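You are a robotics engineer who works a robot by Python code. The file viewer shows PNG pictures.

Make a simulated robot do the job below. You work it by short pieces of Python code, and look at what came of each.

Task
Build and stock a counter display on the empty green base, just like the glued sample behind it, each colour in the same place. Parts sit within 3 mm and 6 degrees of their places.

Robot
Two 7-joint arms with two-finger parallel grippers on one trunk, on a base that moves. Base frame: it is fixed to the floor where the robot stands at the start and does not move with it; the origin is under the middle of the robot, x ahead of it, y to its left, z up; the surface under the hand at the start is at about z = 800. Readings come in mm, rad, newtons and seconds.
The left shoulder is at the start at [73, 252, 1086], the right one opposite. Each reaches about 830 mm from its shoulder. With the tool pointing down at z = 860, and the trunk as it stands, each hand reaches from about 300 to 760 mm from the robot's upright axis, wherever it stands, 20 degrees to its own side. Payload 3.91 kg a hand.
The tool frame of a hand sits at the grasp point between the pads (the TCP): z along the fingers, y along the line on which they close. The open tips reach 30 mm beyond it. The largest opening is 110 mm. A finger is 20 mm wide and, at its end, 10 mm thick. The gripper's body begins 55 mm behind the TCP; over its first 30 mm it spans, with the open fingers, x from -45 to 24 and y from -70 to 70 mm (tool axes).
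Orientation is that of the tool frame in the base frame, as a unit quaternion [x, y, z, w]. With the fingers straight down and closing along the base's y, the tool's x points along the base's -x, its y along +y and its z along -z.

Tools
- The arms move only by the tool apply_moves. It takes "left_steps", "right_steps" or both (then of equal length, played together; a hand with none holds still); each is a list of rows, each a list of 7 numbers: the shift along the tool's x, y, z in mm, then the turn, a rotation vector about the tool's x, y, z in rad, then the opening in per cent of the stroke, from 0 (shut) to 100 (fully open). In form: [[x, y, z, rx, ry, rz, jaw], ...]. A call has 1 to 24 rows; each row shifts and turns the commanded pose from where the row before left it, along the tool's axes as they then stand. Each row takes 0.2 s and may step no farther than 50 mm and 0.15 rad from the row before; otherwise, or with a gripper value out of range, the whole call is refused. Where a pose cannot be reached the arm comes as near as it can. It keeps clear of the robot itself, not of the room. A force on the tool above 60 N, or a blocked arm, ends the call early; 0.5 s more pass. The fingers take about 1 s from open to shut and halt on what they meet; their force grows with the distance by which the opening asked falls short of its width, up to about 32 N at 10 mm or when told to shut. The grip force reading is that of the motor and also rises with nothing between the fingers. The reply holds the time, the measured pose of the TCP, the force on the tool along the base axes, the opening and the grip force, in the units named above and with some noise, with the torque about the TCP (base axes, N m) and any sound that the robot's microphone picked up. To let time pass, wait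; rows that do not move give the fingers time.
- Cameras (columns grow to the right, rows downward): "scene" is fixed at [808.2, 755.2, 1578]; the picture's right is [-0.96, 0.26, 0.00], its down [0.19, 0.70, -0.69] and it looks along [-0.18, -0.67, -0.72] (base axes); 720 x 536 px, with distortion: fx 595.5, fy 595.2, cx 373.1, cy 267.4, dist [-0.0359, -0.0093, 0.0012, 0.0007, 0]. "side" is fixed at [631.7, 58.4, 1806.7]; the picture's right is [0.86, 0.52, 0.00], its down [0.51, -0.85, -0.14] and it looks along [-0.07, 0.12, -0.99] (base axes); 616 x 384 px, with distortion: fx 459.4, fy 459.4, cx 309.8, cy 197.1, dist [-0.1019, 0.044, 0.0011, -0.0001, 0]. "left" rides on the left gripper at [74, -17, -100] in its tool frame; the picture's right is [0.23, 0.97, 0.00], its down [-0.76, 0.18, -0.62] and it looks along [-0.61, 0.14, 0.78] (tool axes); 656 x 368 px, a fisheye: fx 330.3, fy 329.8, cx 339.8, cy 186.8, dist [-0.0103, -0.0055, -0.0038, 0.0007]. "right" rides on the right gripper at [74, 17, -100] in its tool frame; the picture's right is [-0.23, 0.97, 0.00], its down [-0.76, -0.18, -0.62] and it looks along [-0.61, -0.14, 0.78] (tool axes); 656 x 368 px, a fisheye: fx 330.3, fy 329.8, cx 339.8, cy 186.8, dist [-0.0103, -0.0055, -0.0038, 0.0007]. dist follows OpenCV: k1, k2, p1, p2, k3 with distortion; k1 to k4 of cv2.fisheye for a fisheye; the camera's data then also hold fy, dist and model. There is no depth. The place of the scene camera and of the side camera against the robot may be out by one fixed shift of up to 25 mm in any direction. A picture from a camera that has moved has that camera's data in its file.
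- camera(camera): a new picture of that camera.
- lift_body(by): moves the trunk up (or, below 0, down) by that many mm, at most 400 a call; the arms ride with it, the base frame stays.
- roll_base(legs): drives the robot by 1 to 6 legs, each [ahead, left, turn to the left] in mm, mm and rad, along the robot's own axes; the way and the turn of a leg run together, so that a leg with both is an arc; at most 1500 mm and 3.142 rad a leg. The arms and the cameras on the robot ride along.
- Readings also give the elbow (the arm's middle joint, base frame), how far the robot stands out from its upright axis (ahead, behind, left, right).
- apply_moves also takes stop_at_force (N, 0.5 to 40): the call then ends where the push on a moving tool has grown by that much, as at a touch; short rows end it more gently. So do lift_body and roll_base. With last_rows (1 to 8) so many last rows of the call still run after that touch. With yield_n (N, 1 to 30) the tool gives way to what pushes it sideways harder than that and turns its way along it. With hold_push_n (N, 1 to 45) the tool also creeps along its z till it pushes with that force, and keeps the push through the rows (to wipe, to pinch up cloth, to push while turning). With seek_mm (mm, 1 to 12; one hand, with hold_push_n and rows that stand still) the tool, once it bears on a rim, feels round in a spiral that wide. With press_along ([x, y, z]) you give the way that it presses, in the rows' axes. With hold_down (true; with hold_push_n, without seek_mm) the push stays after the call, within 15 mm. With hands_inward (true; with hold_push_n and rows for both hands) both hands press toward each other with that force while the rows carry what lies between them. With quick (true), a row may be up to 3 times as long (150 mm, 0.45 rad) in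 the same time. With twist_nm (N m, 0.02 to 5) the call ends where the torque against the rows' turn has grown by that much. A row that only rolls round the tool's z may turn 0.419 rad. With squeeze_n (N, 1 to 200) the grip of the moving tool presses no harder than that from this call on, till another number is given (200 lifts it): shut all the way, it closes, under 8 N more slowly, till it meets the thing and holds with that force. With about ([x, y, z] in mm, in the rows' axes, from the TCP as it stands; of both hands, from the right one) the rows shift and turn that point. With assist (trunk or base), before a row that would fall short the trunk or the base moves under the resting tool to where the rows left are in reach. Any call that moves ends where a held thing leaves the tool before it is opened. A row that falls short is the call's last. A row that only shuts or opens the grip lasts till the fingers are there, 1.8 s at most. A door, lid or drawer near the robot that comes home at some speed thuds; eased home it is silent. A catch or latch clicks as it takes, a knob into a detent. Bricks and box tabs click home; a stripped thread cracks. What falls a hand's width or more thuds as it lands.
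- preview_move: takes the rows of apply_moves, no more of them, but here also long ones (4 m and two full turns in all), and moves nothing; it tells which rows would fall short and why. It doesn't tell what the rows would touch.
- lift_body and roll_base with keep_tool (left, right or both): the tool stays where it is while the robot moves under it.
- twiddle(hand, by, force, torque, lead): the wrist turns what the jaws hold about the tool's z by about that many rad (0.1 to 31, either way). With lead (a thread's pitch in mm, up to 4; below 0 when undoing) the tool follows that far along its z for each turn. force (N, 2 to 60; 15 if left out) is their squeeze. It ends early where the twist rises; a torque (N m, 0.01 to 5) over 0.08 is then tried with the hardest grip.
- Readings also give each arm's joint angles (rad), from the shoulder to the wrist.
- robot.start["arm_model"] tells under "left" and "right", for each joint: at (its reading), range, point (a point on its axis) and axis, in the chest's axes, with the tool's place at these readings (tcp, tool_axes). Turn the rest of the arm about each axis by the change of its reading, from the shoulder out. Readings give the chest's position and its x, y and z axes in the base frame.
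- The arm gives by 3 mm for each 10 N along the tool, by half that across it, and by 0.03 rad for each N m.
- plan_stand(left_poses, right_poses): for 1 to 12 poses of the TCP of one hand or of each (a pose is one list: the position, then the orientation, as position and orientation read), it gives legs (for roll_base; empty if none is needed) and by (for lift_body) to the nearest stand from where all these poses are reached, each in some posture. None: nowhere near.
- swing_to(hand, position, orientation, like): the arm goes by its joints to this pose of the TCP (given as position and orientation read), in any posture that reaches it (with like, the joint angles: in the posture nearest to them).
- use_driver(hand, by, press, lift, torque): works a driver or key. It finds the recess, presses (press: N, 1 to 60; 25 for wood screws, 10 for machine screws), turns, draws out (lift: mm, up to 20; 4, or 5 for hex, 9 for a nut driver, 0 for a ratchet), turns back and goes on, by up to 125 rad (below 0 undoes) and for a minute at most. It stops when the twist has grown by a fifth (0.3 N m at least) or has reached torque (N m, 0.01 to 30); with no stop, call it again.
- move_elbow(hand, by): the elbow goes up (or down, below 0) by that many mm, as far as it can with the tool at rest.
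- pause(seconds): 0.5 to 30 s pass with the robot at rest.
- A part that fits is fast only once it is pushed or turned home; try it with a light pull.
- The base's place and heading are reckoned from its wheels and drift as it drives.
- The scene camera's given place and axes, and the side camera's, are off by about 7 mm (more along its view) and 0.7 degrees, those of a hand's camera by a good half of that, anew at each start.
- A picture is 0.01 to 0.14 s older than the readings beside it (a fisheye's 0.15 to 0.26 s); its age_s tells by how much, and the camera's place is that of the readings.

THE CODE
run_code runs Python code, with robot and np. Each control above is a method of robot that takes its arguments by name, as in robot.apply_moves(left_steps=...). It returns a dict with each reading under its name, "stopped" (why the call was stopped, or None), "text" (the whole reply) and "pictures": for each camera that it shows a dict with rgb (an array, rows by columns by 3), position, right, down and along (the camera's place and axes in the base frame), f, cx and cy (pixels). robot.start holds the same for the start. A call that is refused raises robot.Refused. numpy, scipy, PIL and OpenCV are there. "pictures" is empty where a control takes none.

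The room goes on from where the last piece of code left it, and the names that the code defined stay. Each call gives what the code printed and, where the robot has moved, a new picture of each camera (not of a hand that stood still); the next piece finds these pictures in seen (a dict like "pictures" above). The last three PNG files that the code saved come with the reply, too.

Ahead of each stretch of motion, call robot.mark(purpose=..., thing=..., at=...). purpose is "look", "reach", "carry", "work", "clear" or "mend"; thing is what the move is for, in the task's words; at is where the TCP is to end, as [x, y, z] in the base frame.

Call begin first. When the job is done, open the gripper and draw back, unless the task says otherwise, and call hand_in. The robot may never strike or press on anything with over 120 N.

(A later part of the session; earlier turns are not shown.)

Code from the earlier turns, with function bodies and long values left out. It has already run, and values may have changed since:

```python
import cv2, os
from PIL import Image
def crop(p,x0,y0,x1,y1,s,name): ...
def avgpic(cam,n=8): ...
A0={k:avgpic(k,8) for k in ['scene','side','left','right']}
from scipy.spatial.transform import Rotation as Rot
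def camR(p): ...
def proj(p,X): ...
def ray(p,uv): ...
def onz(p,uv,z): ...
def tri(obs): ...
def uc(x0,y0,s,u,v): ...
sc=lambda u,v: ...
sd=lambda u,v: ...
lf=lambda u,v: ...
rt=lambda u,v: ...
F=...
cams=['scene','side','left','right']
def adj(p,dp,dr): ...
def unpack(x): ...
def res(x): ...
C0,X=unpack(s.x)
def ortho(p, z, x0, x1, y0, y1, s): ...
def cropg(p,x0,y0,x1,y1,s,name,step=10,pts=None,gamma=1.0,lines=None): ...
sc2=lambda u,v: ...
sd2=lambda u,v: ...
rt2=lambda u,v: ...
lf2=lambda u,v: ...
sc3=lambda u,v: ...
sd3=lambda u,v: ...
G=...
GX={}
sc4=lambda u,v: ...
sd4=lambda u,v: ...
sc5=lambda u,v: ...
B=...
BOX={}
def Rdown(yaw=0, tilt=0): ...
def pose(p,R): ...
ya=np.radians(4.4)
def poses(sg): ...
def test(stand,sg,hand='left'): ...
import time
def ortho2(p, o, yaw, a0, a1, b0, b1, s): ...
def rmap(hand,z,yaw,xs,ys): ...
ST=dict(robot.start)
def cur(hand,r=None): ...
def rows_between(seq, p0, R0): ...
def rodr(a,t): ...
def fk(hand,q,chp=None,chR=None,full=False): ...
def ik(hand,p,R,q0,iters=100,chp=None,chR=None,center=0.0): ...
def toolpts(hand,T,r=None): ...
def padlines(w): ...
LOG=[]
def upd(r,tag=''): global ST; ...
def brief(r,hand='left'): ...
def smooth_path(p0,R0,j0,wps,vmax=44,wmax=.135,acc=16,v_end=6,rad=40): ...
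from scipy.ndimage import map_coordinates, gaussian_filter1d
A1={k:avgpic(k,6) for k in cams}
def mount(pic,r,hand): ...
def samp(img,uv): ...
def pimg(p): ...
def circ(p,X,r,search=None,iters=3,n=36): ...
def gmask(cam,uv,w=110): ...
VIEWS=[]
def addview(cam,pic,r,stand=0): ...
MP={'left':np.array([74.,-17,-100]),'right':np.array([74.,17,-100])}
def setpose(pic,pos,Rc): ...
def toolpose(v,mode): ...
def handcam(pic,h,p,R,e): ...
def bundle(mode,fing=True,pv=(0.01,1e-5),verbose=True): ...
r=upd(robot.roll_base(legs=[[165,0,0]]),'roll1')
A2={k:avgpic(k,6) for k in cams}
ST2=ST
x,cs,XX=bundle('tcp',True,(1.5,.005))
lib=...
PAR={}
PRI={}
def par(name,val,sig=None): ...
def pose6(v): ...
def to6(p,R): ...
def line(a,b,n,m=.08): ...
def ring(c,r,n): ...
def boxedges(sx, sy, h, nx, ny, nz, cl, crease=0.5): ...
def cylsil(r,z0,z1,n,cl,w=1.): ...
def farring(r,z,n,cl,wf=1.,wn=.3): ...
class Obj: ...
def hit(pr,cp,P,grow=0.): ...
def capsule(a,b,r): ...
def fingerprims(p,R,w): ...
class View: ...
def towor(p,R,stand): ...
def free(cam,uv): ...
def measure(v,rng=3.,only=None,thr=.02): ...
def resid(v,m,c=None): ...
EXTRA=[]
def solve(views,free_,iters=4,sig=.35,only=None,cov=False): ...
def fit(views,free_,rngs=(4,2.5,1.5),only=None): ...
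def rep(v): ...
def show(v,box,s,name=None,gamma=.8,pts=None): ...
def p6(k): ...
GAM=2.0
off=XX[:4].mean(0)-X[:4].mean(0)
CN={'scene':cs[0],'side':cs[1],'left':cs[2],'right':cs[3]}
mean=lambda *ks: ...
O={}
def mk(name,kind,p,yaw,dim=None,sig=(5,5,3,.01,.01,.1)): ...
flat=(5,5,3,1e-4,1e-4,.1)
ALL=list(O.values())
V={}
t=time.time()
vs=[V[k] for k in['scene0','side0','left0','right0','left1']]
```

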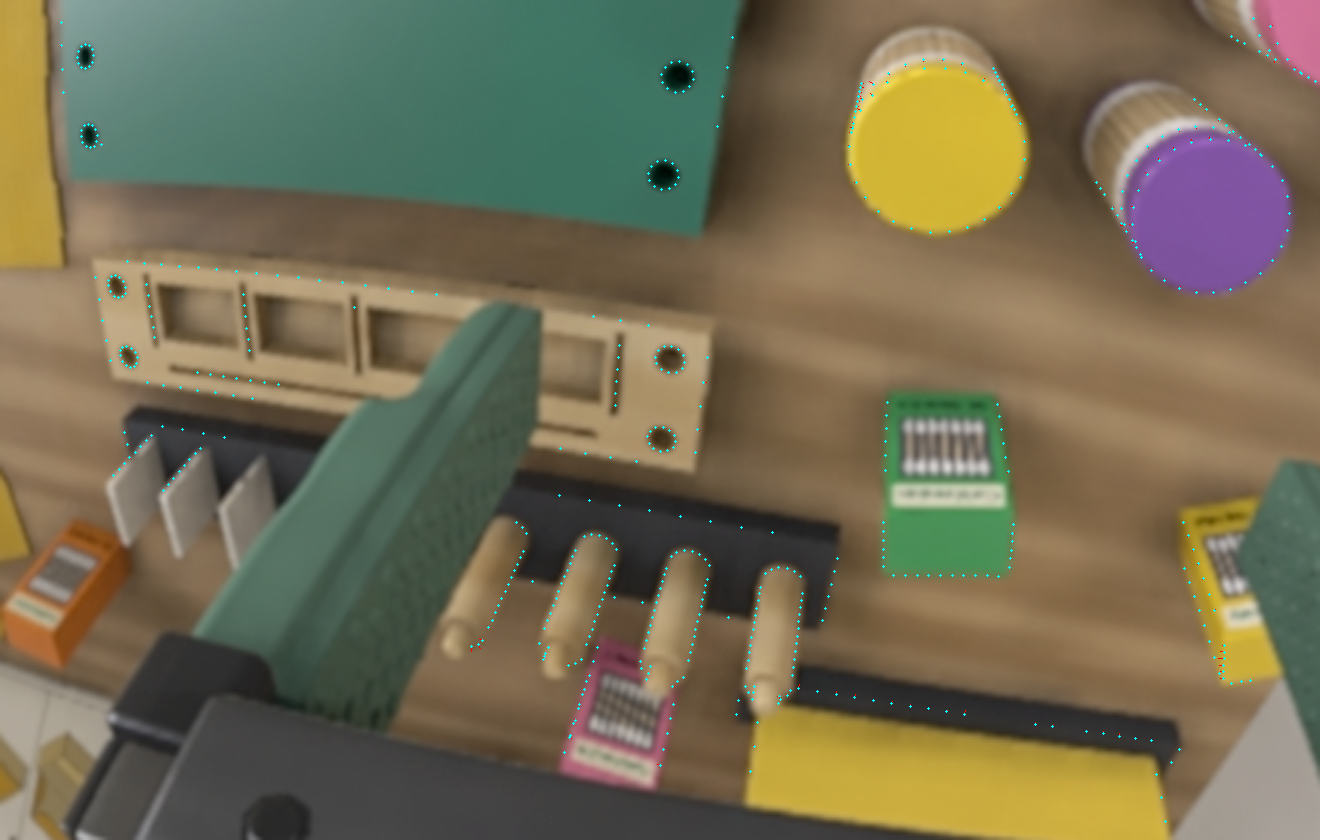

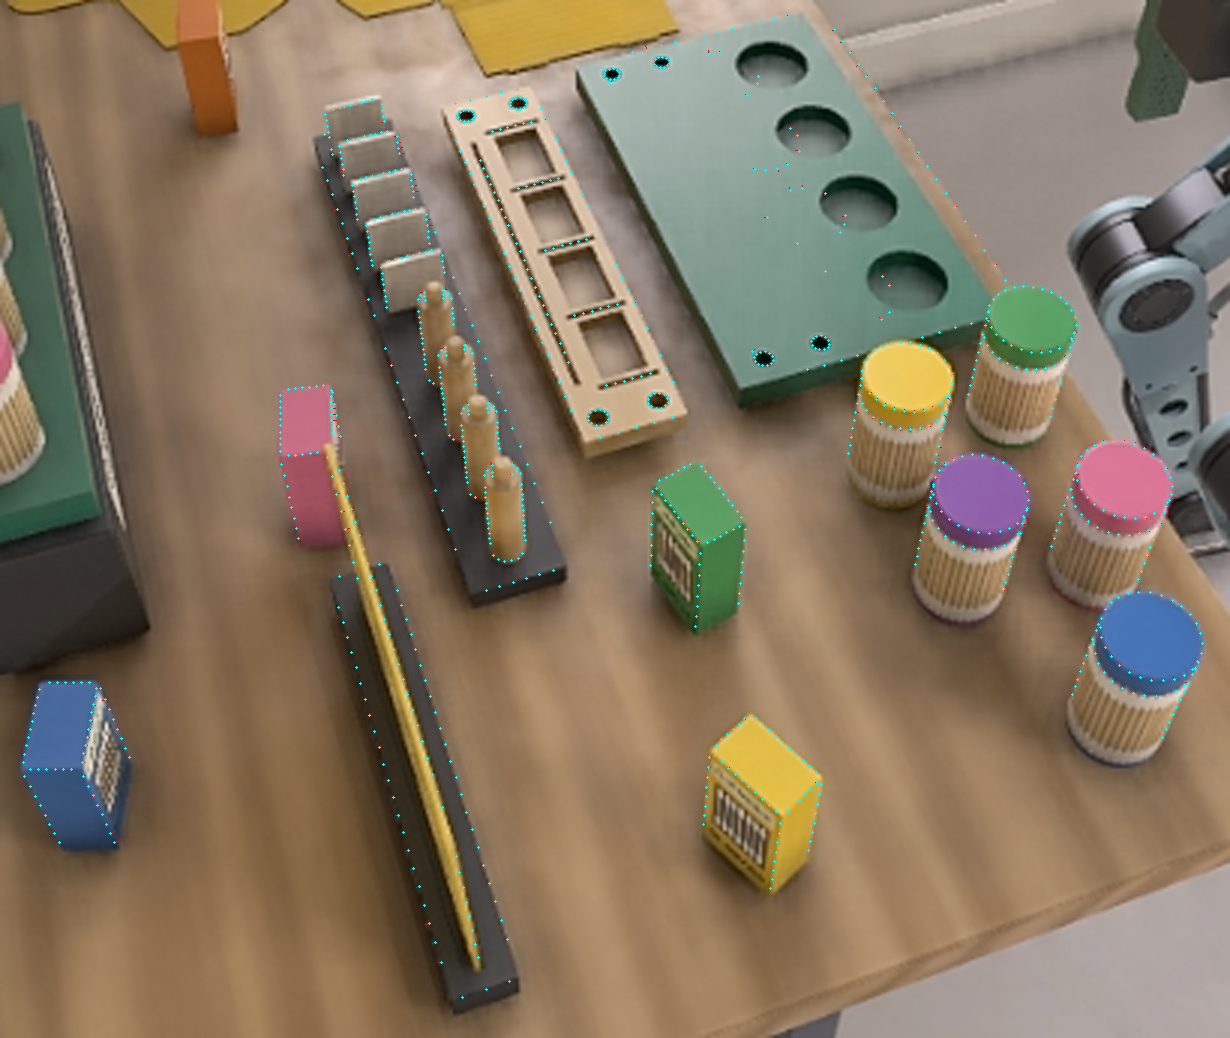

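```python
par('Dbase',[158.5,278.5,-43,5.2,-83,66,23.2],[2,2,2,.5,1,.3,.5])
PAR['div0'][2]=852.2;PAR['holder'][2]=813.5
par('Ddiv',[34.5,2.8,39],[1,.5,.01]);par('Dpost',[9,60,4.9,11],[.5,1,.5,.01])
fit(vs,[o.name for o in ALL]+[k for k in PAR if k[0]=='D'],(2,1.5))
v=V['left2']; print(fit([v],['S1','Vleft2'],(10,8,5,3,2))); print(PAR['S1'],p6('Vleft2'),rep(v))
vs.append(v)
fr=[o.name for o in ALL]+[k for k in PAR if k[0]=='D']+['Cscene','Cside','S1']+['V'+v.name for v in vs if v.c in MP]
cv_=fit(vs,fr,(2,1.5))
for k in fr: print(k,p6(k) if len(PAR[k])==6 else PAR[k],cv_[k][:3])
for v in vs: print(v.name,rep(v))
show(V['left2'],(40,0,480,280),3,'a.png');show(V['side0'],(190,60,540,370),3.5,'b.png');
```

```text
{'S1': array([1.65, 1.51, 0.83, 0.  ]), 'Vleft2': array([1.44, 1.44, 0.84, 0.  , 0.  , 0.  ])}
[-2.47 -1.19  0.39  0.  ] [-0.22 -0.11  0.87  0.1  -0.16  0.02] {'shelf': (17, 0.09), 'rack': (40, 0.17), 'holder': (17, 0.11), 'post0': (40, 0.21), 'post1': (42, 0.13), 'post2': (41, 0.14), 'post3': (42, 0.16), 'div0': (21, 0.39), 'div1': (23, 0.2), 'div2': (24, 0.09), 'div3': (24, 0.15), 'div4': (24, 0.18), 'sign': (26, 0.18), 'boxg': (44, 0.18), 'boxy': (56, 0.29), 'boxp': (48, 0.39), 'boxb': (22, 0.45)}
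base [564.37  62.73 820.99   0.     0.     4.39] [0.28 0.27 0.27]
shelf [663.31  81.05 824.84  -0.    -0.     4.4 ] [0.31 0.32 0.34]
rack [746.33 112.42 813.58   0.     0.     4.46] [0.39 0.4  0.54]
holder [801.03 372.08 815.82   0.    -0.     4.27] [0.65 0.55 1.  ]
post0 [743.58 147.04 874.25  -0.01   0.    -0.  ] [0.41 0.4  1.24]
post1 [740.52 186.97 874.31  -0.01   0.     0.  ] [0.39 0.37 1.05]
post2 [737.3  226.87 874.25  -0.03   0.     0.  ] [0.41 0.36 1.04]
post3 [734.12 266.8  874.54   0.     0.     0.  ] [0.41 0.37 0.98]
div0 [757.71 -43.67 847.78  -0.09   0.05   4.4 ] [0.44 0.46 0.62]
div1 [754.85  -9.32 852.23  -0.25   0.02   4.24] [0.42 0.43 0.6 ]
div2 [752.48  24.41 851.93   0.23  -0.01   4.47] [0.41 0.42 0.59]
div3 [749.92  58.3  851.98   0.36   0.02   4.5 ] [0.4  0.42 0.59]
div4 [747.41  92.41 852.05  -0.32   0.01   4.67] [0.41 0.42 0.61]
sign [805.38 372.46 935.95  -0.22   1.73   4.33] [0.51 0.52 0.63]
boxg [647.91 308.71 878.82   0.     0.    16.47] [0.39 0.34 0.4 ]
boxy [659.64 443.64 878.47  -0.     0.    28.63] [0.49 0.41 0.47]
boxp [820.77 210.43 878.32  -0.     0.    -7.69] [0.43 0.41 0.52]
boxb [948.33 347.16 877.36   0.     0.   -14.26] [0.55 0.56 0.82]
tubY [525.48 265.13 882.16   0.     0.    -0.  ] [0.35 0.32 0.41]
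tubG [449.28 246.52 882.55  -0.     0.     0.  ] [0.36 0.36 0.43]
tubV [518.06 340.64 882.28  -0.    -0.     0.  ] [0.39 0.34 0.42]
tubP [448.62 351.22 882.52  -0.    -0.    -0.  ] [0.41 0.37 0.48]
tubB [475.29 432.07 882.38  -0.    -0.    -0.  ] [0.46 0.4  0.48]
Dbase [160.17 280.31 -43.11   5.13 -82.99  66.02  23.31] [0.27 0.33 0.16]
Dshelf [  58.03  275.91    5.35 -389.62 3039.92 1144.85] [0.21 0.44 0.08]
Drack [ 50.65 350.32  12.  ] [0.38 0.47 2.  ]
Dholder [ 29.71 220.6   13.  ] [0.88 0.85 2.  ]
Dpost [ 8.87 59.93  4.73 11.  ] [0.05 0.69 0.26]
Ddiv [34.33  2.75 39.  ] [0.22 0.22 0.01]
Dsign [  2.82 199.62 121.  ] [0.31 0.43 0.01]
Dbox [25.3  41.42 77.  ] [0.16 0.13 0.01]
Dtub [22.44 14.03 22.5  80.  ] [0.06 0.3  0.12]
Cscene [ 8.46 14.26  3.03  0.32 -0.02  0.2 ] [1.42 0.83 1.09]
Cside [ 3.11 13.82  1.93  0.38  0.01  0.28] [2.64 2.67 0.77]
S1 [-2.8  -1.09  0.22  0.  ] [1.67 1.54 0.84]
Vleft0 [-0.69  0.34  0.05  0.04 -0.25  0.16] [0.58 0.43 0.56]
Vright0 [-0.1  -0.08  0.45 -0.09  0.16 -0.01] [0.65 0.6  0.63]
Vleft1 [-1.11 -0.87 -0.32  0.08 -0.01 -0.27] [0.46 0.36 0.41]
Vleft2 [-0.25 -0.1   0.5   0.08 -0.25  0.03] [1.44 1.44 0.89]
scene0 {'base': (188, 0.08), 'shelf': (160, 0.04), 'rack': (47, 0.22), 'holder': (48, 0.13), 'post0': (30, 0.18), 'post1': (31, 0.16), 'post2': (30, 0.19), 'post3': (41, 0.14), 'div0': (19, 0.2), 'div1': (18, 0.1), 'div2': (22, 0.12), 'div3': (22, 0.09), 'div4': (21, 0.09), 'sign': (40, 0.06), 'boxg': (56, 0.17), 'boxy': (56, 0.07), 'boxp': (42, 0.2), 'boxb': (56, 0.22), 'tubY': (61, 0.3), 'tubG': (61, 0.23), 'tubV': (62, 0.17), 'tubP': (61, 0.29), 'tubB': (62, 0.2)}
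side0 {'base': (192, 0.09), 'shelf': (160, 0.06), 'rack': (34, 0.48), 'holder': (26, 1.28), 'post0': (14, 0.09), 'post1': (44, 0.21), 'post2': (42, 0.17), 'post3': (44, 0.28), 'div0': (21, 0.23), 'div1': (16, 0.1), 'div2': (12, 0.07), 'div3': (8, 0.03), 'div4': (8, 0.14), 'sign': (40, 0.07), 'boxg': (56, 0.22), 'boxy': (56, 0.24), 'boxp': (53, 0.19), 'boxb': (55, 0.15), 'tubY': (61, 0.13), 'tubG': (62, 0.2), 'tubV': (60, 0.24), 'tubP': (59, 0.15), 'tubB': (42, 0.22)}
left0 {'base': (147, 0.07), 'shelf': (83, 0.07), 'rack': (11, 0.13), 'holder': (16, 0.31), 'post2': (20, 0.26), 'post3': (39, 0.12), 'div0': (5, 0.2), 'div1': (5, 0.22), 'sign': (12, 0.1), 'boxg': (51, 0.25), 'boxy': (51, 0.21), 'boxp': (35, 0.33), 'tubY': (60, 0.15), 'tubG': (25, 0.32), 'tubV': (58, 0.24), 'tubP': (17, 0.21), 'tubB': (58, 0.27)}
right0 {'base': (182, 0.07), 'shelf': (74, 0.07), 'rack': (23, 0.1), 'div0': (24, 0.19), 'div1': (24, 0.13), 'div2': (24, 0.13), 'div3': (24, 0.12), 'div4': (15, 0.14), 'sign': (5, 0.04), 'boxg': (46, 0.33), 'boxy': (34, 0.11), 'tubY': (62, 0.16), 'tubG': (61, 0.17), 'tubV': (56, 0.24), 'tubP': (36, 0.18)}
left1 {'base': (79, 0.09), 'shelf': (114, 0.06), 'rack': (24, 0.08), 'holder': (21, 0.43), 'post0': (18, 0.14), 'post1': (38, 0.13), 'post2': (38, 0.13), 'post3': (40, 0.12), 'div0': (8, 0.04), 'div1': (7, 0.02), 'sign': (5, 0.03), 'boxg': (34, 0.18), 'boxy': (24, 0.25), 'boxp': (19, 0.16), 'tubY': (55, 0.36), 'tubV': (59, 0.31), 'tubP': (25, 0.19), 'tubB': (58, 0.17)}
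left2 {'shelf': (17, 0.03), 'rack': (40, 0.17), 'holder': (17, 0.14), 'post0': (40, 0.19), 'post1': (42, 0.1), 'post2': (40, 0.11), 'post3': (42, 0.17), 'div0': (21, 0.14), 'div1': (23, 0.07), 'div2': (24, 0.06), 'div3': (24, 0.06), 'div4': (24, 0.06), 'sign': (26, 0.13), 'boxg': (43, 0.14), 'boxy': (56, 0.3), 'boxp': (42, 0.1), 'boxb': (21, 0.38)}
at 10 s; pictures: a.png, b.png
```

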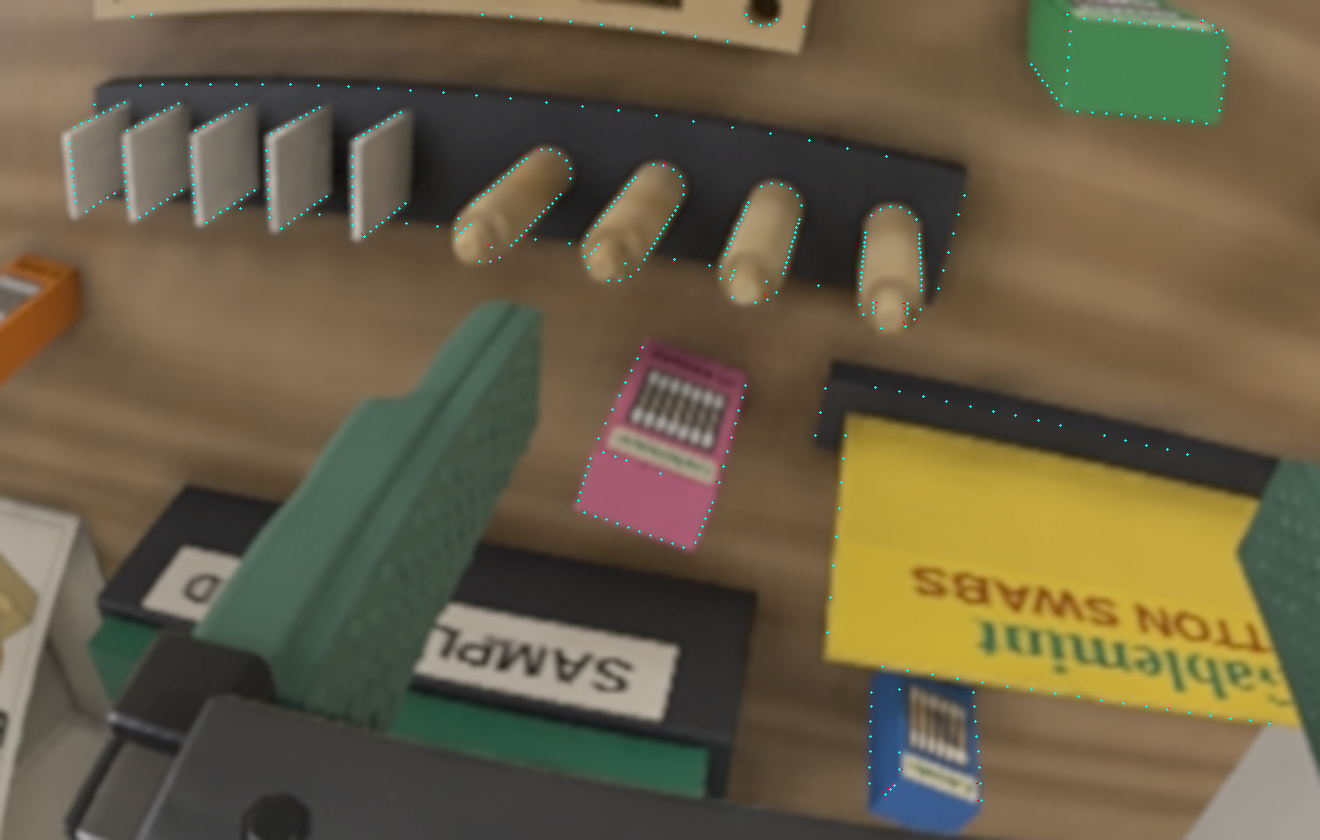

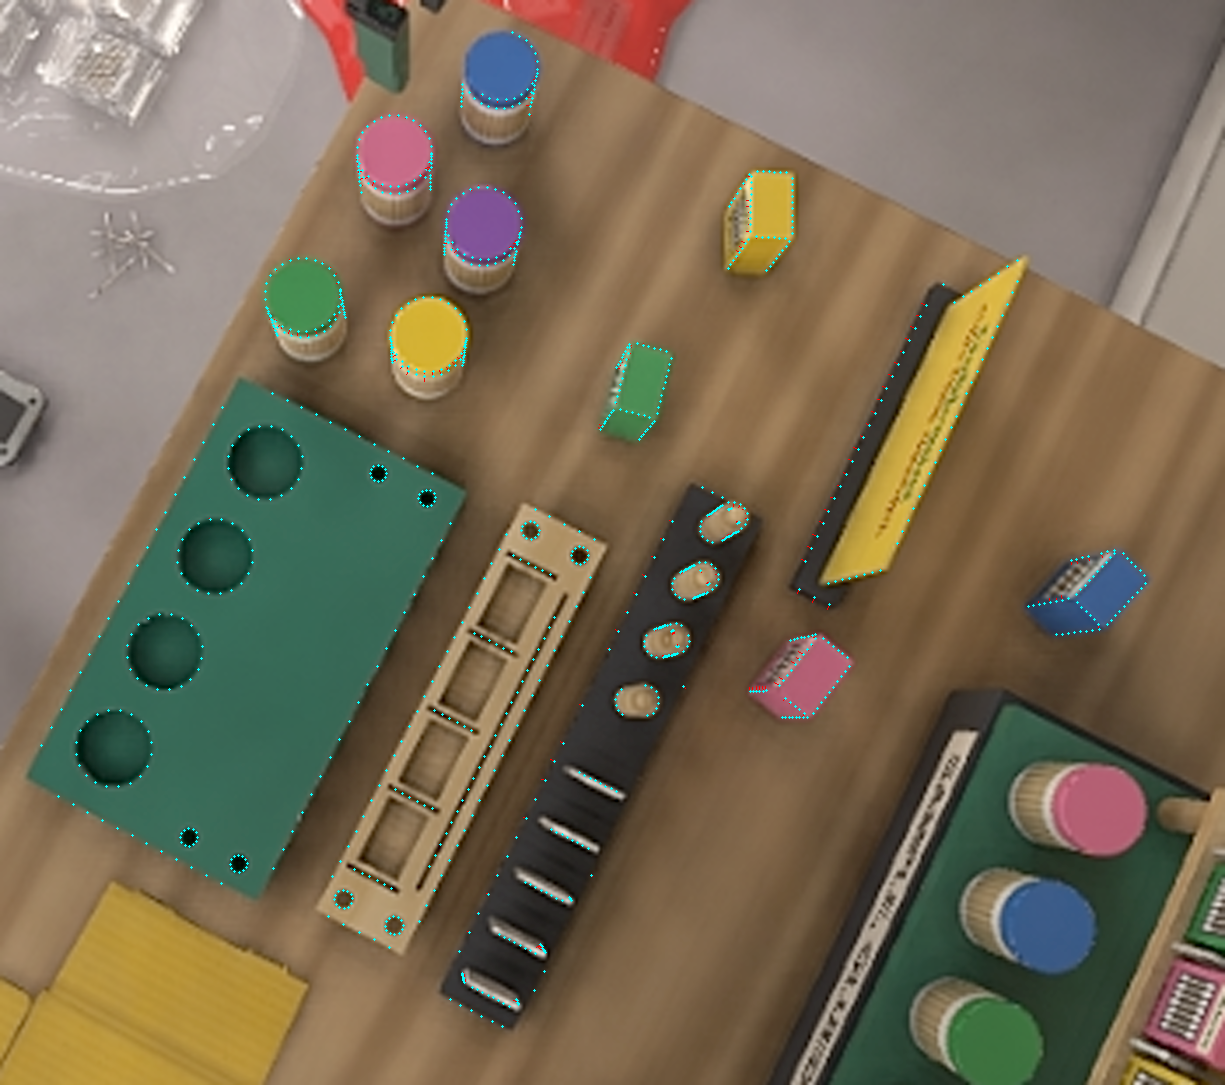

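```python
STAND=1; JAW={'left':100.}
CORR=[np.zeros(3),np.eye(3)]   # local error of the reading, from the last hand picture
def setcorr(v): d=PAR['V'+v.name]; CORR[0]=d[:3].copy(); CORR[1]=Rot.from_rotvec(d[3:]).as_matrix()
def wpose(r=None):
    p,R=towor(*cur('left',r),STAND); return p+CORR[0],CORR[1]@R
def toread(p):
    e=PAR['S%d'%STAND]; c=np.array([600,100,0.]); return (Rot.from_euler('z',-e[3]).apply(np.array(p,float)-CORR[0]-c-e[:3])+c).round(1).tolist()
def jw(mm): return float(np.clip(mm/110*100,0,100))
def rpy(R): return np.degrees(Rot.from_matrix(R@Rdown(0).T).as_euler('xyz'))
def wbrief(r,tgt=None):
    p,R=wpose(r); extra=[l for l in r['text'].split('\n') if not any(l.startswith(k) for k in ('time','left_pos','left_ori','left_wri','left_mom','left_gr','left_joint an','left_elb','right','trunk','robot x','stands','chest'))]
    print(f"t={r['time']} W={p} rpy={rpy(R)} F={r['left_wrist_force']} M={r['left_moment']} w={r['left_grip_width']} g={r['left_grasp_force']} stop={r['stopped']}",extra)
    if tgt is not None: print('   miss',p-tgt[0],np.degrees(Rot.from_matrix(R@tgt[1].T).as_rotvec()),'q',r['left_joint angles'])
def plan(wps,hold=0,**kw):
    p0,R0=wpose(); seq=smooth_path(p0,R0,JAW['left'],wps,**kw); seq+= [seq[-1]]*hold
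    return rows_between(seq,p0,R0),seq
def go(wps,hold=0,opt={},check=True,**kw):
    rows,seq=plan(wps,hold,**kw); assert len(rows)<=24,len(rows)
    if check:
        pv=robot.preview_move(left_steps=rows)
        if 'every row is in reach' not in pv['text']: raise RuntimeError(pv['text'])
    r=upd(robot.apply_moves(left_steps=rows,**opt)); JAW['left']=rows[-1][6]; wbrief(r,seq[-1]); return r
NV=[0]
def look(objs,cam='left',n=5,sig=(1.5,.005)):
    NV[0]+=1; name=cam+'_%d'%NV[0]; v=View(name,cam,avgpic(cam,n),ST,objs,STAND,sig); V[name]=v
    if cam=='left': PAR['V'+name][:]=np.r_[CORR[0],Rot.from_matrix(CORR[1]).as_rotvec()]
    return v
setcorr(V['left2'])
RY=Rdown(np.radians(4.4))
tg=PAR['post3'][:3]+[0,0,58]
robot.mark(purpose='reach',thing='post',at=toread(PAR['post3'][:3]-[0,0,3]))
r=go([(tg+[0,0,35],RY,jw(50)),(tg,RY,jw(29))],hold=2)
```

```text
t=11.7 W=[733.22 265.65 931.12] rpy=[0.07 0.09 4.57] F=[-0.3, 0.8, 0.4] M=[0.02, 0.01, -0.01] w=29.3 g=0.0 stop=None ['left_mean force: [0.41, -0.09, -0.51]', "left joints allow a turn about the tool's z of: [3.84, -2.094]"]
   miss [-0.9  -1.15 -1.42] [0.07 0.1  0.17] q [2.224, 0.764, -1.618, 1.536, 1.656, -1.606, 0.848]
at 12 s; pictures: scene, left, side
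```

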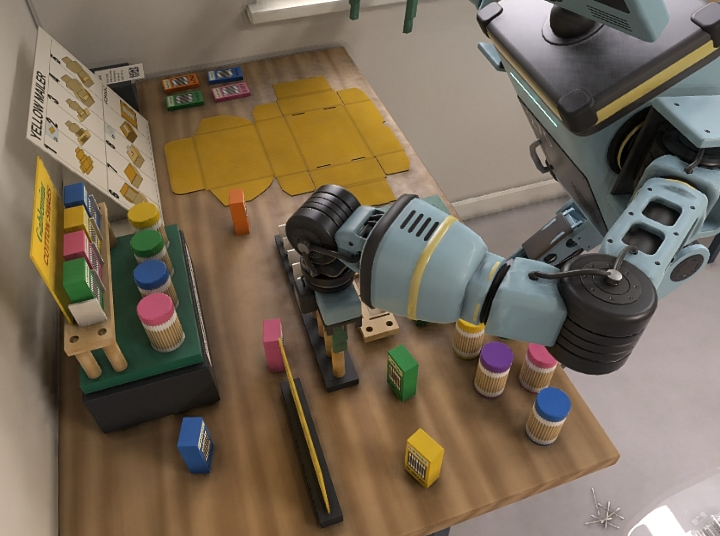

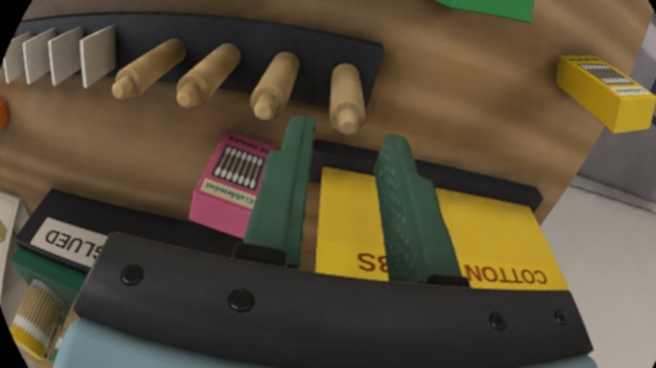

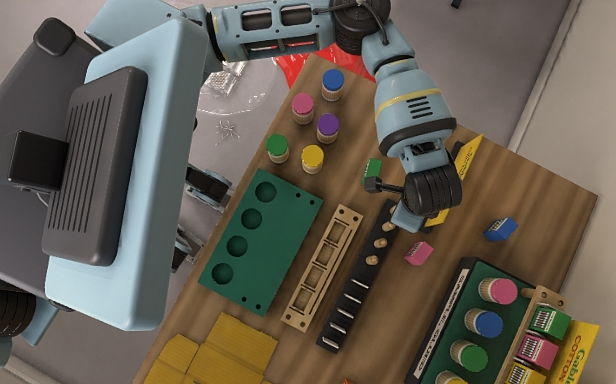

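```python
v3=v=look(ALL); vs3=look(ALL,'scene'); vd3=look(ALL,'side')
print(fit([v],['V'+v.name],(6,4,2,1.5))); print(p6('V'+v.name),rep(v))
p,R=v.tool(); print(p-PAR['post3'][:3],rpy(R))
def fl(v,hand='left'):
    p,R=v.tool() if v.c==hand else v.tool(hand); return [p+np.array(l,float)@R.T for l in padlines(v.r[hand+'_grip_width'])]
a=cropg(v.cam(),230,50,480,300,5,'a.png',gamma=.7,lines=fl(v))
a=cropg(V['left2'].cam(),90,85,250,265,4,None,lines=fl(V['left2']),gamma=.7); b=cropg(V['left2'].cam(),420,135,580,315,4,None,lines=fl(V['left2']),gamma=.7)
Image.fromarray(np.hstack([a,b])).save('b.png')
a=cropg(vs3.cam(),295,290,375,390,8,None,lines=fl(vs3),gamma=.7); b=cropg(vd3.cam(),360,165,440,265,8,None,lines=fl(vd3),gamma=.7)
Image.fromarray(np.hstack([a,b])).save('c.png')
```

```text
{'Vleft_1': array([0.14, 0.09, 0.13, 0.  , 0.  , 0.  ])}
[ 1.68  0.08 -0.23 -0.08 -0.08 -0.02] {'rack': (31, 0.22), 'holder': (7, 0.52), 'post0': (40, 0.32), 'post1': (41, 0.3), 'post2': (41, 0.15), 'post3': (40, 0.13), 'div2': (10, 0.09), 'div3': (22, 0.05), 'div4': (24, 0.07), 'sign': (9, 0.16), 'boxg': (13, 0.18), 'boxy': (42, 0.24), 'boxp': (19, 0.15)}
[ 1.04 -0.98 55.85] [-0.08  0.27  4.52]
at 12 s; pictures: a.png, b.png, c.png
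```

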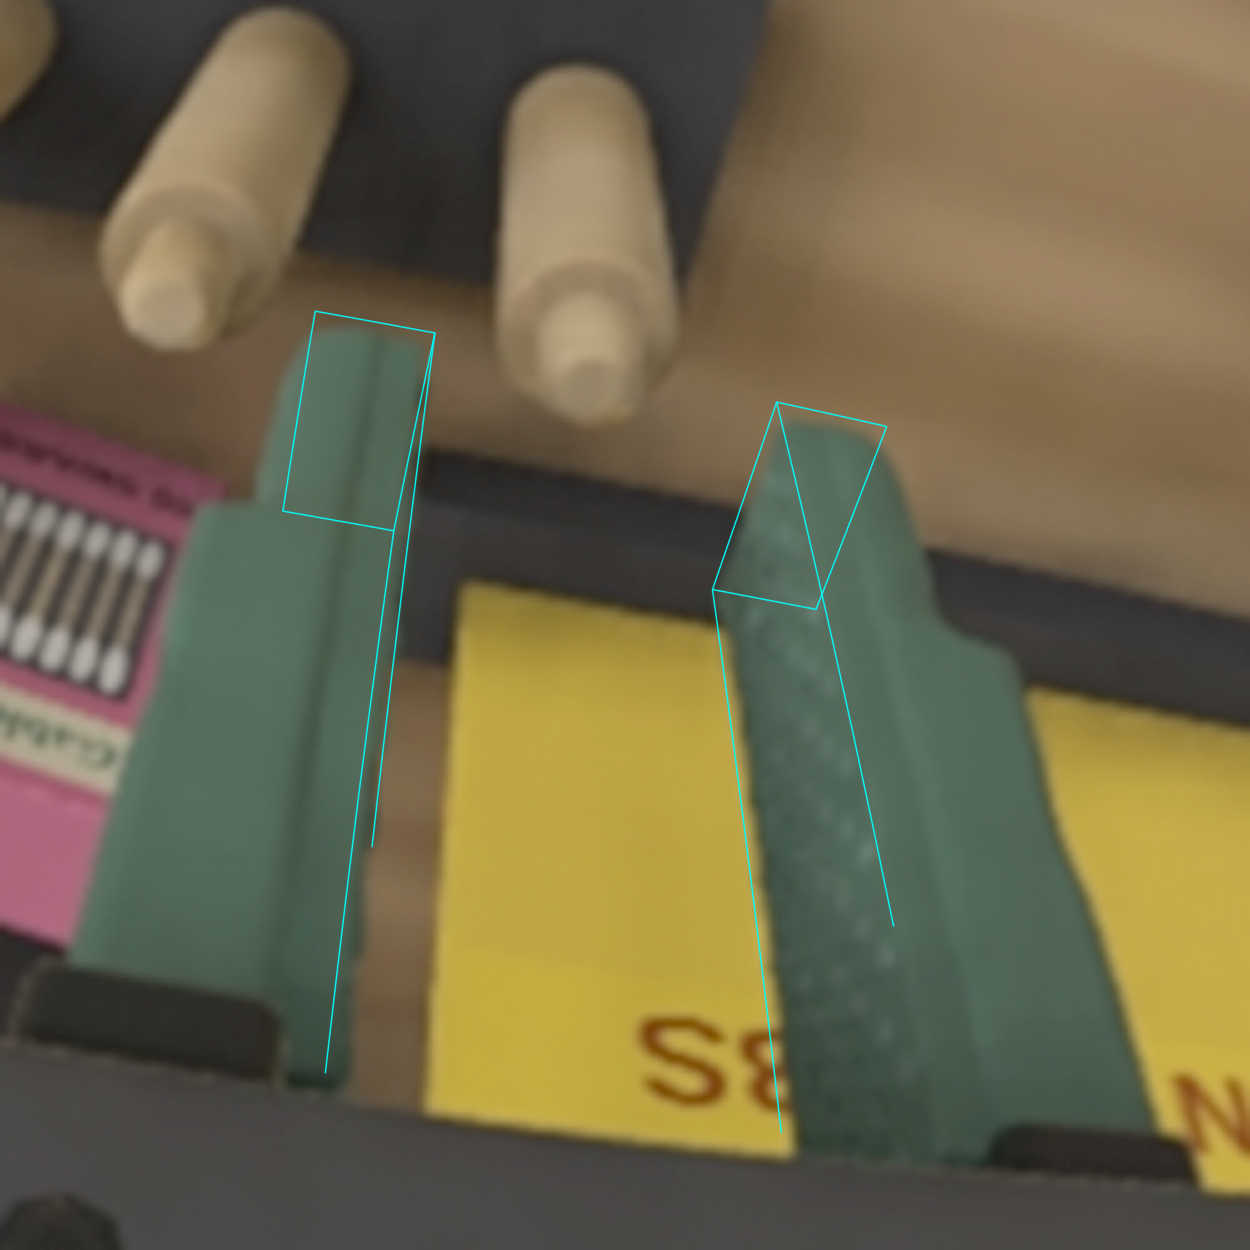

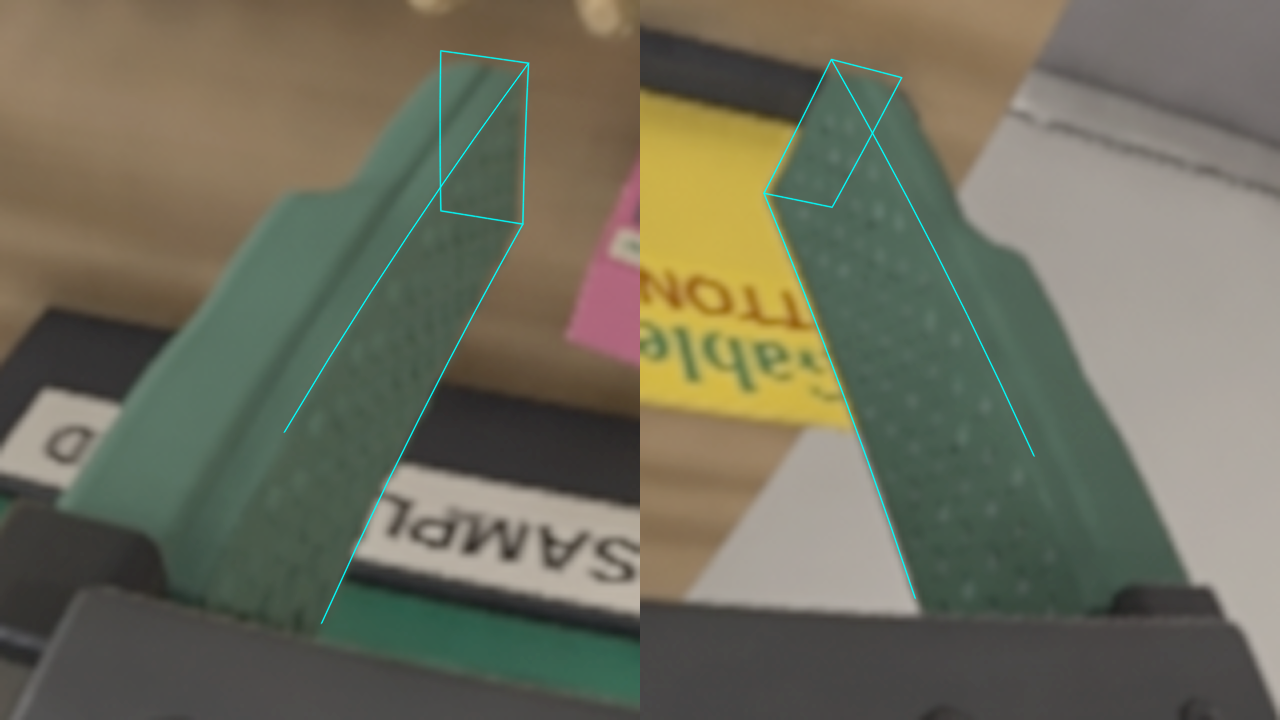

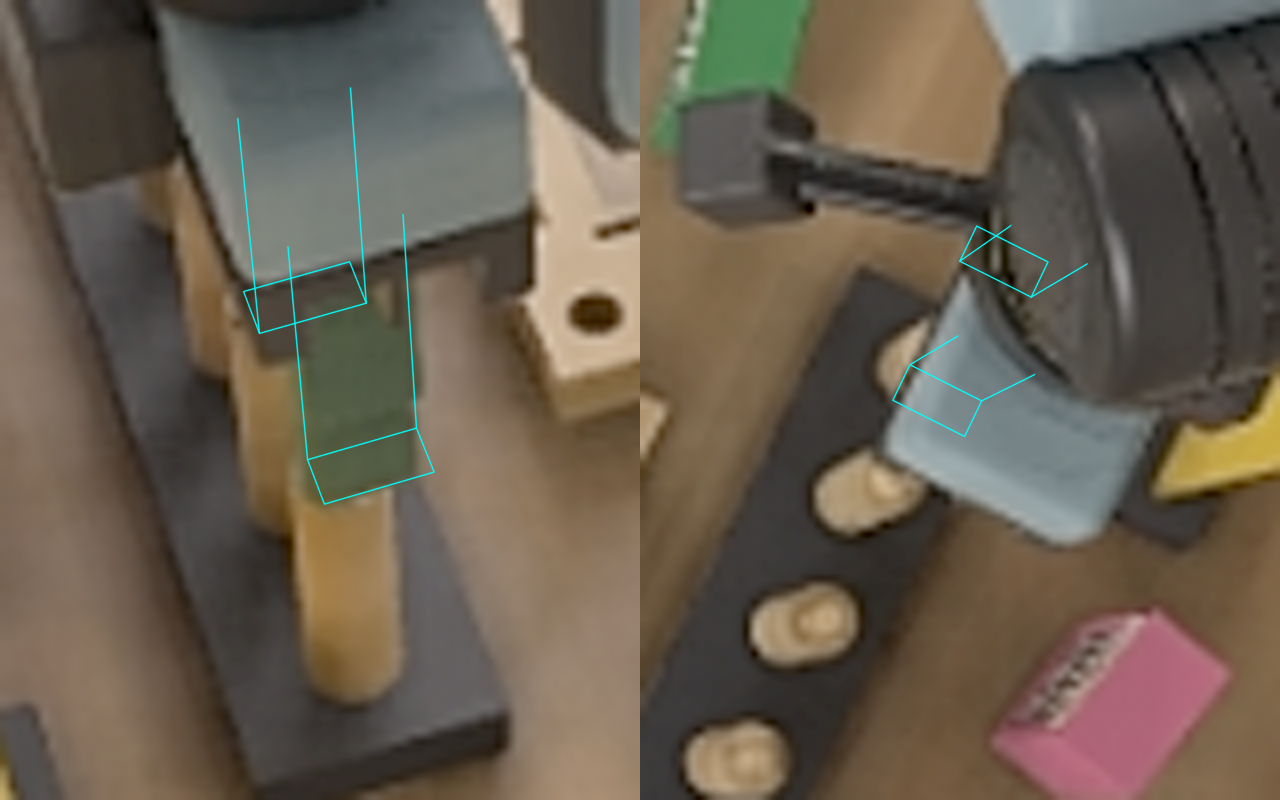

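```python
lib2=r'''
class Fing(Obj):
    def __init__(s,v): s.v=v;s.name='fing';s.keys=['Dfing']+v.keys;s.kind='fing'
    def prims(s): return []
    def curves(s,cp):
        p,R=s.v.tool(); g,a,L,tp=PAR['Dfing']; w=s.v.r['left_grip_width']; o=[]; cl=R.T@(cp-p)
        for sg in(1,-1):
            y=sg*(w/2+g); vis=sg*(y-cl[1])>4
            o.append((*line([-a,y+sg*tp,-30],[-a,y,27],24,0),1. if vis else 0))
            o.append((*line([-a,y,L],[a,y,L],8,.2),1. if sg*(y-cl[1])>15 else 0))
            o.append((*line([a,y+sg*1.5,L],[a,y+sg*6,L],4,0),.7))
        P=np.concatenate([q[0] for q in o]);T=np.concatenate([q[1] for q in o]);W=np.concatenate([np.full(len(q[0]),q[2]) for q in o])
        return P@R.T+p,T@R.T,W,np.zeros(len(W))
class Held(Obj):
    """part whose pose is given in the frame of a tool that points straight down"""
    def __init__(s,name,kind,dim,v): s.name=name;s.kind=kind;s.dim=dim;s.v=v;s.keys=[name,'D'+dim]+v.keys[1:]
    def frame(s):
        p,R=s.v.tool(); R=R@Rdown(0).T; q,Q=pose6(PAR[s.name]); return p+R@q,R@Q
def measure_fing(v,rng=3):
    f=Fing(v); objs,rp=v.objs,v.robprims; v.objs=[f]; v.robprims=lambda:[]
    measure(v,rng,[f]); v.objs=objs; del v.robprims; return f
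'''
exec(lib2)
par('Dfing',[.6,9.6,29,0],[1,.5,1,.5])
PRI['Cleft']=(np.zeros(6),np.array([4,3,4,.005,.005,.005]))
vs.append(v3)
hv=[V['left0'],V['left1'],V['left2'],v3]
fr=[o.name for o in ALL]+[k for k in PAR if k[0]=='D']+['Cscene','Cside','S1','Cleft']+['V'+v.name for v in vs if v.c in MP]
for rg in(4,2.5,1.5):
    for v in hv: measure_fing(v,rg)
    cv_=solve(vs,fr,3,sig=max(.35,rg/4),cov=True)
    print(p6('Cleft'),PAR['Dfing'],cv_['Cleft'][:3])
cv_=fit(vs,fr,(1.5,))
for k in ['Cleft','S1']+['V'+v.name for v in hv]+['post3']: print(k,p6(k) if len(PAR[k])==6 else PAR[k],cv_[k][:3])
print(PAR['Dfing'],[rep(v)['fing'] for v in hv],rep(v3))
p,R=v3.tool(); print(p-PAR['post3'][:3],rpy(R))
show(v3,(230,50,480,300),5,'a.png');show(V['left2'],(100,80,560,300),3,'b.png');
```

```text
Traceback (most recent call last):
  File "code25", line 32, in <module>
    cv_=solve(vs,fr,3,sig=max(.35,rg/4),cov=True)
IndexError: index 49 is out of bounds for axis 0 with size 48
at 12 s; pictures: none, as the robot has not moved
```

```python
src=lib[lib.index('class Obj:'):lib.index('def hit(')].replace("n(D[0],4 if k!='block' else 8),n(D[1],4 if k!='block' else 10)","n(PRI['D'+s.dim][0][0],4 if k!='block' else 8),n(PRI['D'+s.dim][0][1],4 if k!='block' else 10)")
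ns={}; exec(src,globals(),ns); Obj.curves=ns['Obj'].curves
for v in vs: measure(v,1.5)
for rg in(4,2.5,1.5):
    for v in hv: measure_fing(v,rg)
    cv_=solve(vs,fr,3,sig=max(.35,rg/4),cov=True)
    print(p6('Cleft'),PAR['Dfing'],cv_['Cleft'][:3])
cv_=fit(vs,fr,(1.5,))
for k in ['Cleft','S1']+['V'+v.name for v in hv]+['post3']: print(k,p6(k) if len(PAR[k])==6 else PAR[k],cv_[k][:3])
print(PAR['Dfing'],[rep(v)['fing'] for v in hv],rep(v3))
p,R=v3.tool(); print(p-PAR['post3'][:3],rpy(R))
show(v3,(230,50,480,300),5,'a.png');show(V['left2'],(100,80,560,300),3,'b.png');
```

```text
[-1.63 -2.4   6.92 -0.19 -0.16  0.29] [ 0.74  9.87 29.53 -0.1 ] [0.46 0.34 0.82]
[-1.49 -2.42  6.97 -0.2  -0.21  0.3 ] [ 0.79  9.88 29.6  -0.09] [0.36 0.28 0.76]
[-1.39 -2.45  6.99 -0.22 -0.25  0.3 ] [ 0.81  9.87 29.62 -0.1 ] [0.29 0.23 0.72]
Cleft [-1.38 -2.45  7.   -0.22 -0.26  0.3 ] [0.29 0.23 0.72]
S1 [-1.23 -0.62 -0.19  0.  ] [1.26 1.17 0.8 ]
Vleft0 [-0.    0.41 -0.73 -0.04 -0.16  0.11] [0.6  0.43 0.76]
Vleft1 [-0.23 -0.62 -1.24 -0.03  0.06 -0.32] [0.48 0.36 0.69]
Vleft2 [-1.1  -0.2   0.16  0.   -0.18  0.03] [1.06 1.05 0.83]
Vleft_1 [ 0.99  0.14 -0.59 -0.16 -0.01 -0.01] [1.06 1.05 0.83]
post3 [734.14 266.88 875.08  -0.     0.    -0.  ] [0.41 0.37 0.88]
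[ 0.81  9.87 29.63 -0.1 ] [(69, 0.1), (68, 0.13), (68, 0.12), (39, 0.13)] {'fing': (39, 0.13), 'rack': (30, 0.19), 'holder': (6, 0.14), 'post0': (41, 0.21), 'post1': (41, 0.23), 'post2': (42, 0.12), 'post3': (40, 0.16), 'div2': (10, 0.07), 'div3': (22, 0.06), 'div4': (24, 0.05), 'sign': (9, 0.14), 'boxg': (13, 0.16), 'boxy': (43, 0.24), 'boxp': (21, 0.07)}
[ 2.09 -0.68 54.54] [-0.15  0.35  4.46]
at 12 s; pictures: a.png, b.png
```

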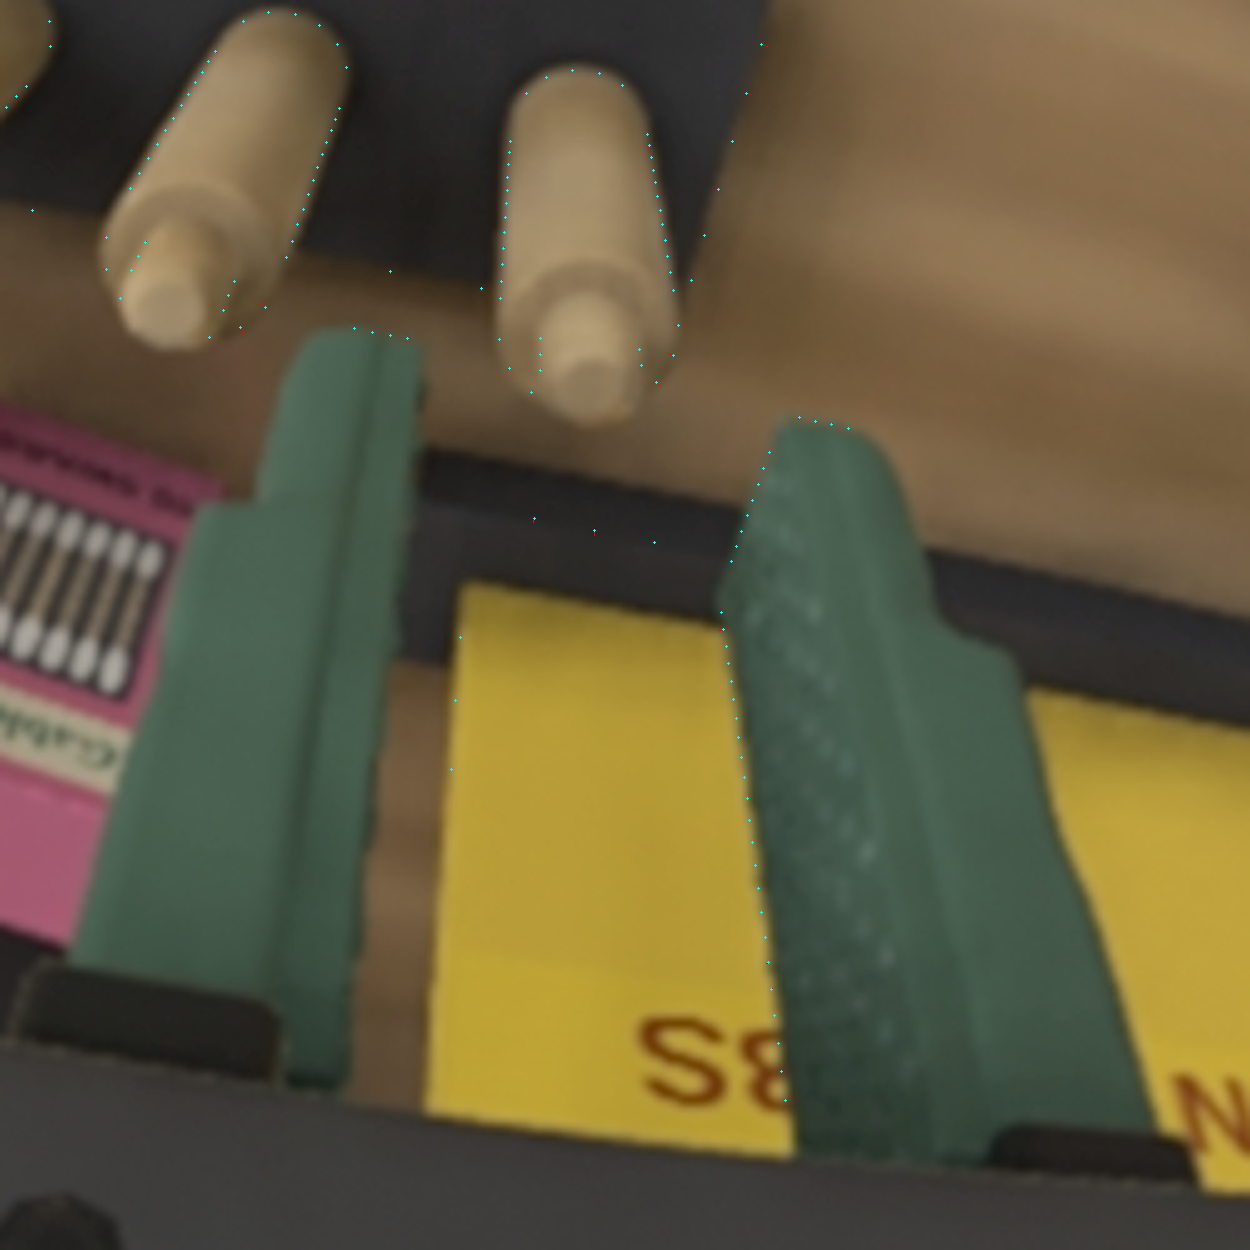

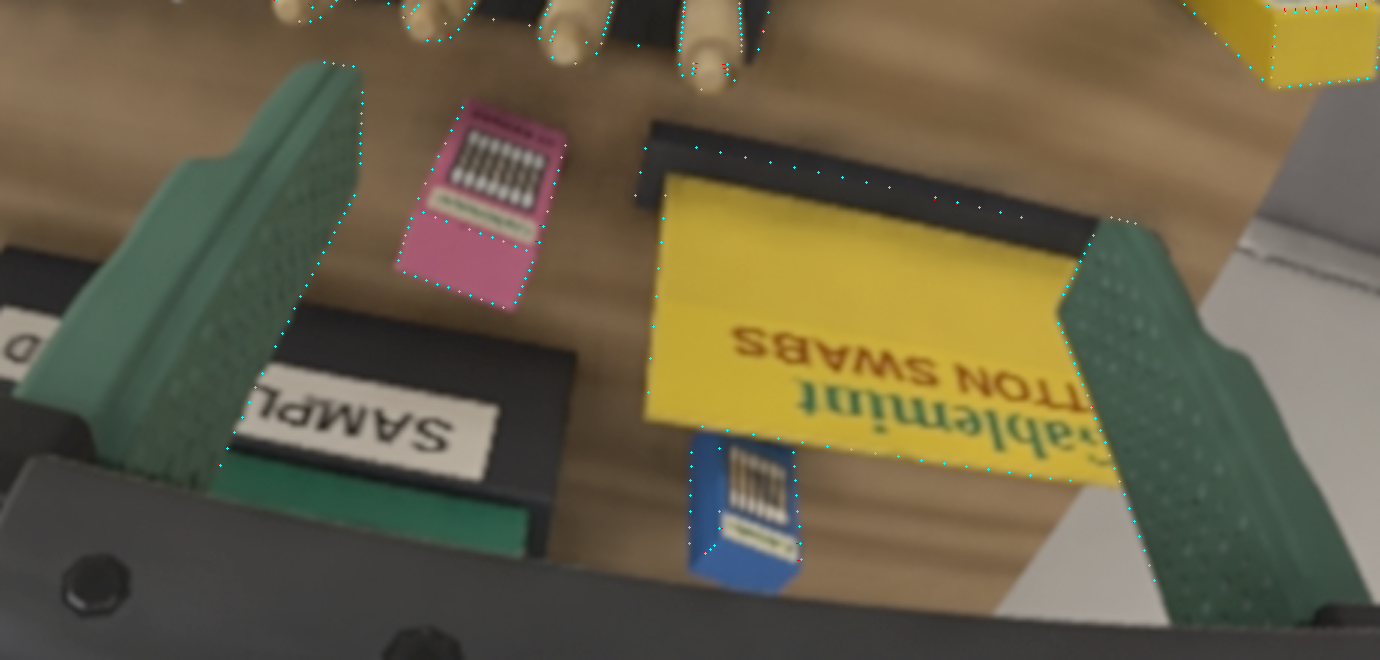

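```python
def cmp(v):
    pw,Rw=v.tool(); d=dict(cam=v.c,pic=v.pic,r=v.r); s_=v.name+' '+str(pw.round(1))
    for m in['tcp','cam','fk']:
        p,R=towor(*toolpose(d,m),v.stand); s_+=f' | {m} {pw-p} {np.degrees(Rot.from_matrix(Rw@R.T).as_rotvec())}'
    print(s_)
for v in hv: cmp(v)
for tag,r in LOG: print(tag,r['time'],r['right_position'],r['chest position'],r['robot x, y, heading'])
```

```text
left0 [ 467.7  376.7 1124.9] | tcp [-0.    0.41 -0.73] [-0.04 -0.16  0.11] | cam [ 0.33 -0.41 -1.21] [ 0.05 -0.16  0.1 ] | fk [-0.44 -1.57 -1.46] [-0.04 -0.06  0.21]
left1 [ 534.8  261.4 1039.3] | tcp [-0.23 -0.62 -1.24] [-0.03  0.06 -0.32] | cam [-1.94 -0.12 -1.28] [-0.1   0.05 -0.33] | fk [ 0.36 -0.68 -1.36] [-0.13  0.07 -0.14]
left2 [ 695.8  260.8 1039.6] | tcp [-1.1  -0.2   0.16] [ 0.   -0.18  0.03] | cam [-1.92  1.11 -1.18] [ 0.03 -0.12  0.04] | fk [-0.19  0.31 -0.05] [-0.07 -0.11 -0.05]
left_1 [736.2 266.2 929.6] | tcp [ 0.99  0.14 -0.59] [-0.16 -0.01 -0.01] | cam [ 1.32  0.91 -0.48] [ 0.03  0.   -0.1 ] | fk [ 3.05  1.25 -1.22] [-0.04  0.02  0.07]
park 2.2 [334.5, -346.5, 1090.8] [56.5, 0.4, 1096.5] [1.2, -0.9, 0.003]
swing 8.0 [334.9, -346.0, 1090.9] [55.7, -0.3, 1095.2] [1.2, -0.9, 0.003]
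pause 8.5 [334.9, -346.0, 1090.6] [55.7, -0.4, 1095.2] [1.2, -0.9, 0.003]
roll1 10.3 [495.2, -346.9, 1089.4] [217.8, -1.0, 1095.2] [161.9, -3.5, -0.005]
 11.7 [494.9, -346.8, 1089.9] [217.6, -1.4, 1091.2] [162.3, -3.5, -0.005]
at 12 s; pictures: none, as the robot has not moved
```

```python
setcorr(v3)
tg=np.r_[PAR['post3'][:2],871.5]
r=go([(tg+[0,0,35],RY,jw(29)),(tg,RY,jw(29))],hold=1,rad=10)
v4=v=look(ALL); fit([v],['V'+v.name],(4,2,1.5)); print(rep(v)); cmp(v)
p,R=v.tool(); print(p-tg,rpy(R))
show(v,(150,0,500,300),4,'a.png');
```

```text
t=13.0 W=[734.63 266.3  873.22] rpy=[ 0.06 -0.35  4.58] F=[1.3, -0.7, 0.2] M=[0.03, -0.02, 0.03] w=29.3 g=0.1 stop=None ["left joints allow a turn about the tool's z of: [3.84, -2.094]"]
   miss [ 0.49 -0.59  1.72] [ 0.08 -0.34  0.18] q [2.122, 0.773, -1.639, 1.557, 1.573, -1.51, 0.86]
{'rack': (21, 0.32), 'holder': (4, 1.04), 'post0': (38, 0.31), 'post1': (40, 0.32), 'post2': (27, 0.13), 'post3': (41, 0.18), 'div4': (22, 0.14), 'boxg': (24, 0.48), 'boxy': (13, 0.41), 'boxp': (6, 0.16)}
left_4 [734.6 267.1 873.1] | tcp [ 0.94  0.9  -0.68] [ 0.03 -0.34 -0.05] | cam [ 0.76  0.72 -1.02] [ 0.1  -0.38 -0.01] | fk [2.66 1.12 0.61] [ 0.01 -0.47  0.16]
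[0.45 0.18 1.63] [ 0.22 -0.7   4.53]
at 13 s; pictures: scene, left, side, a.png
```

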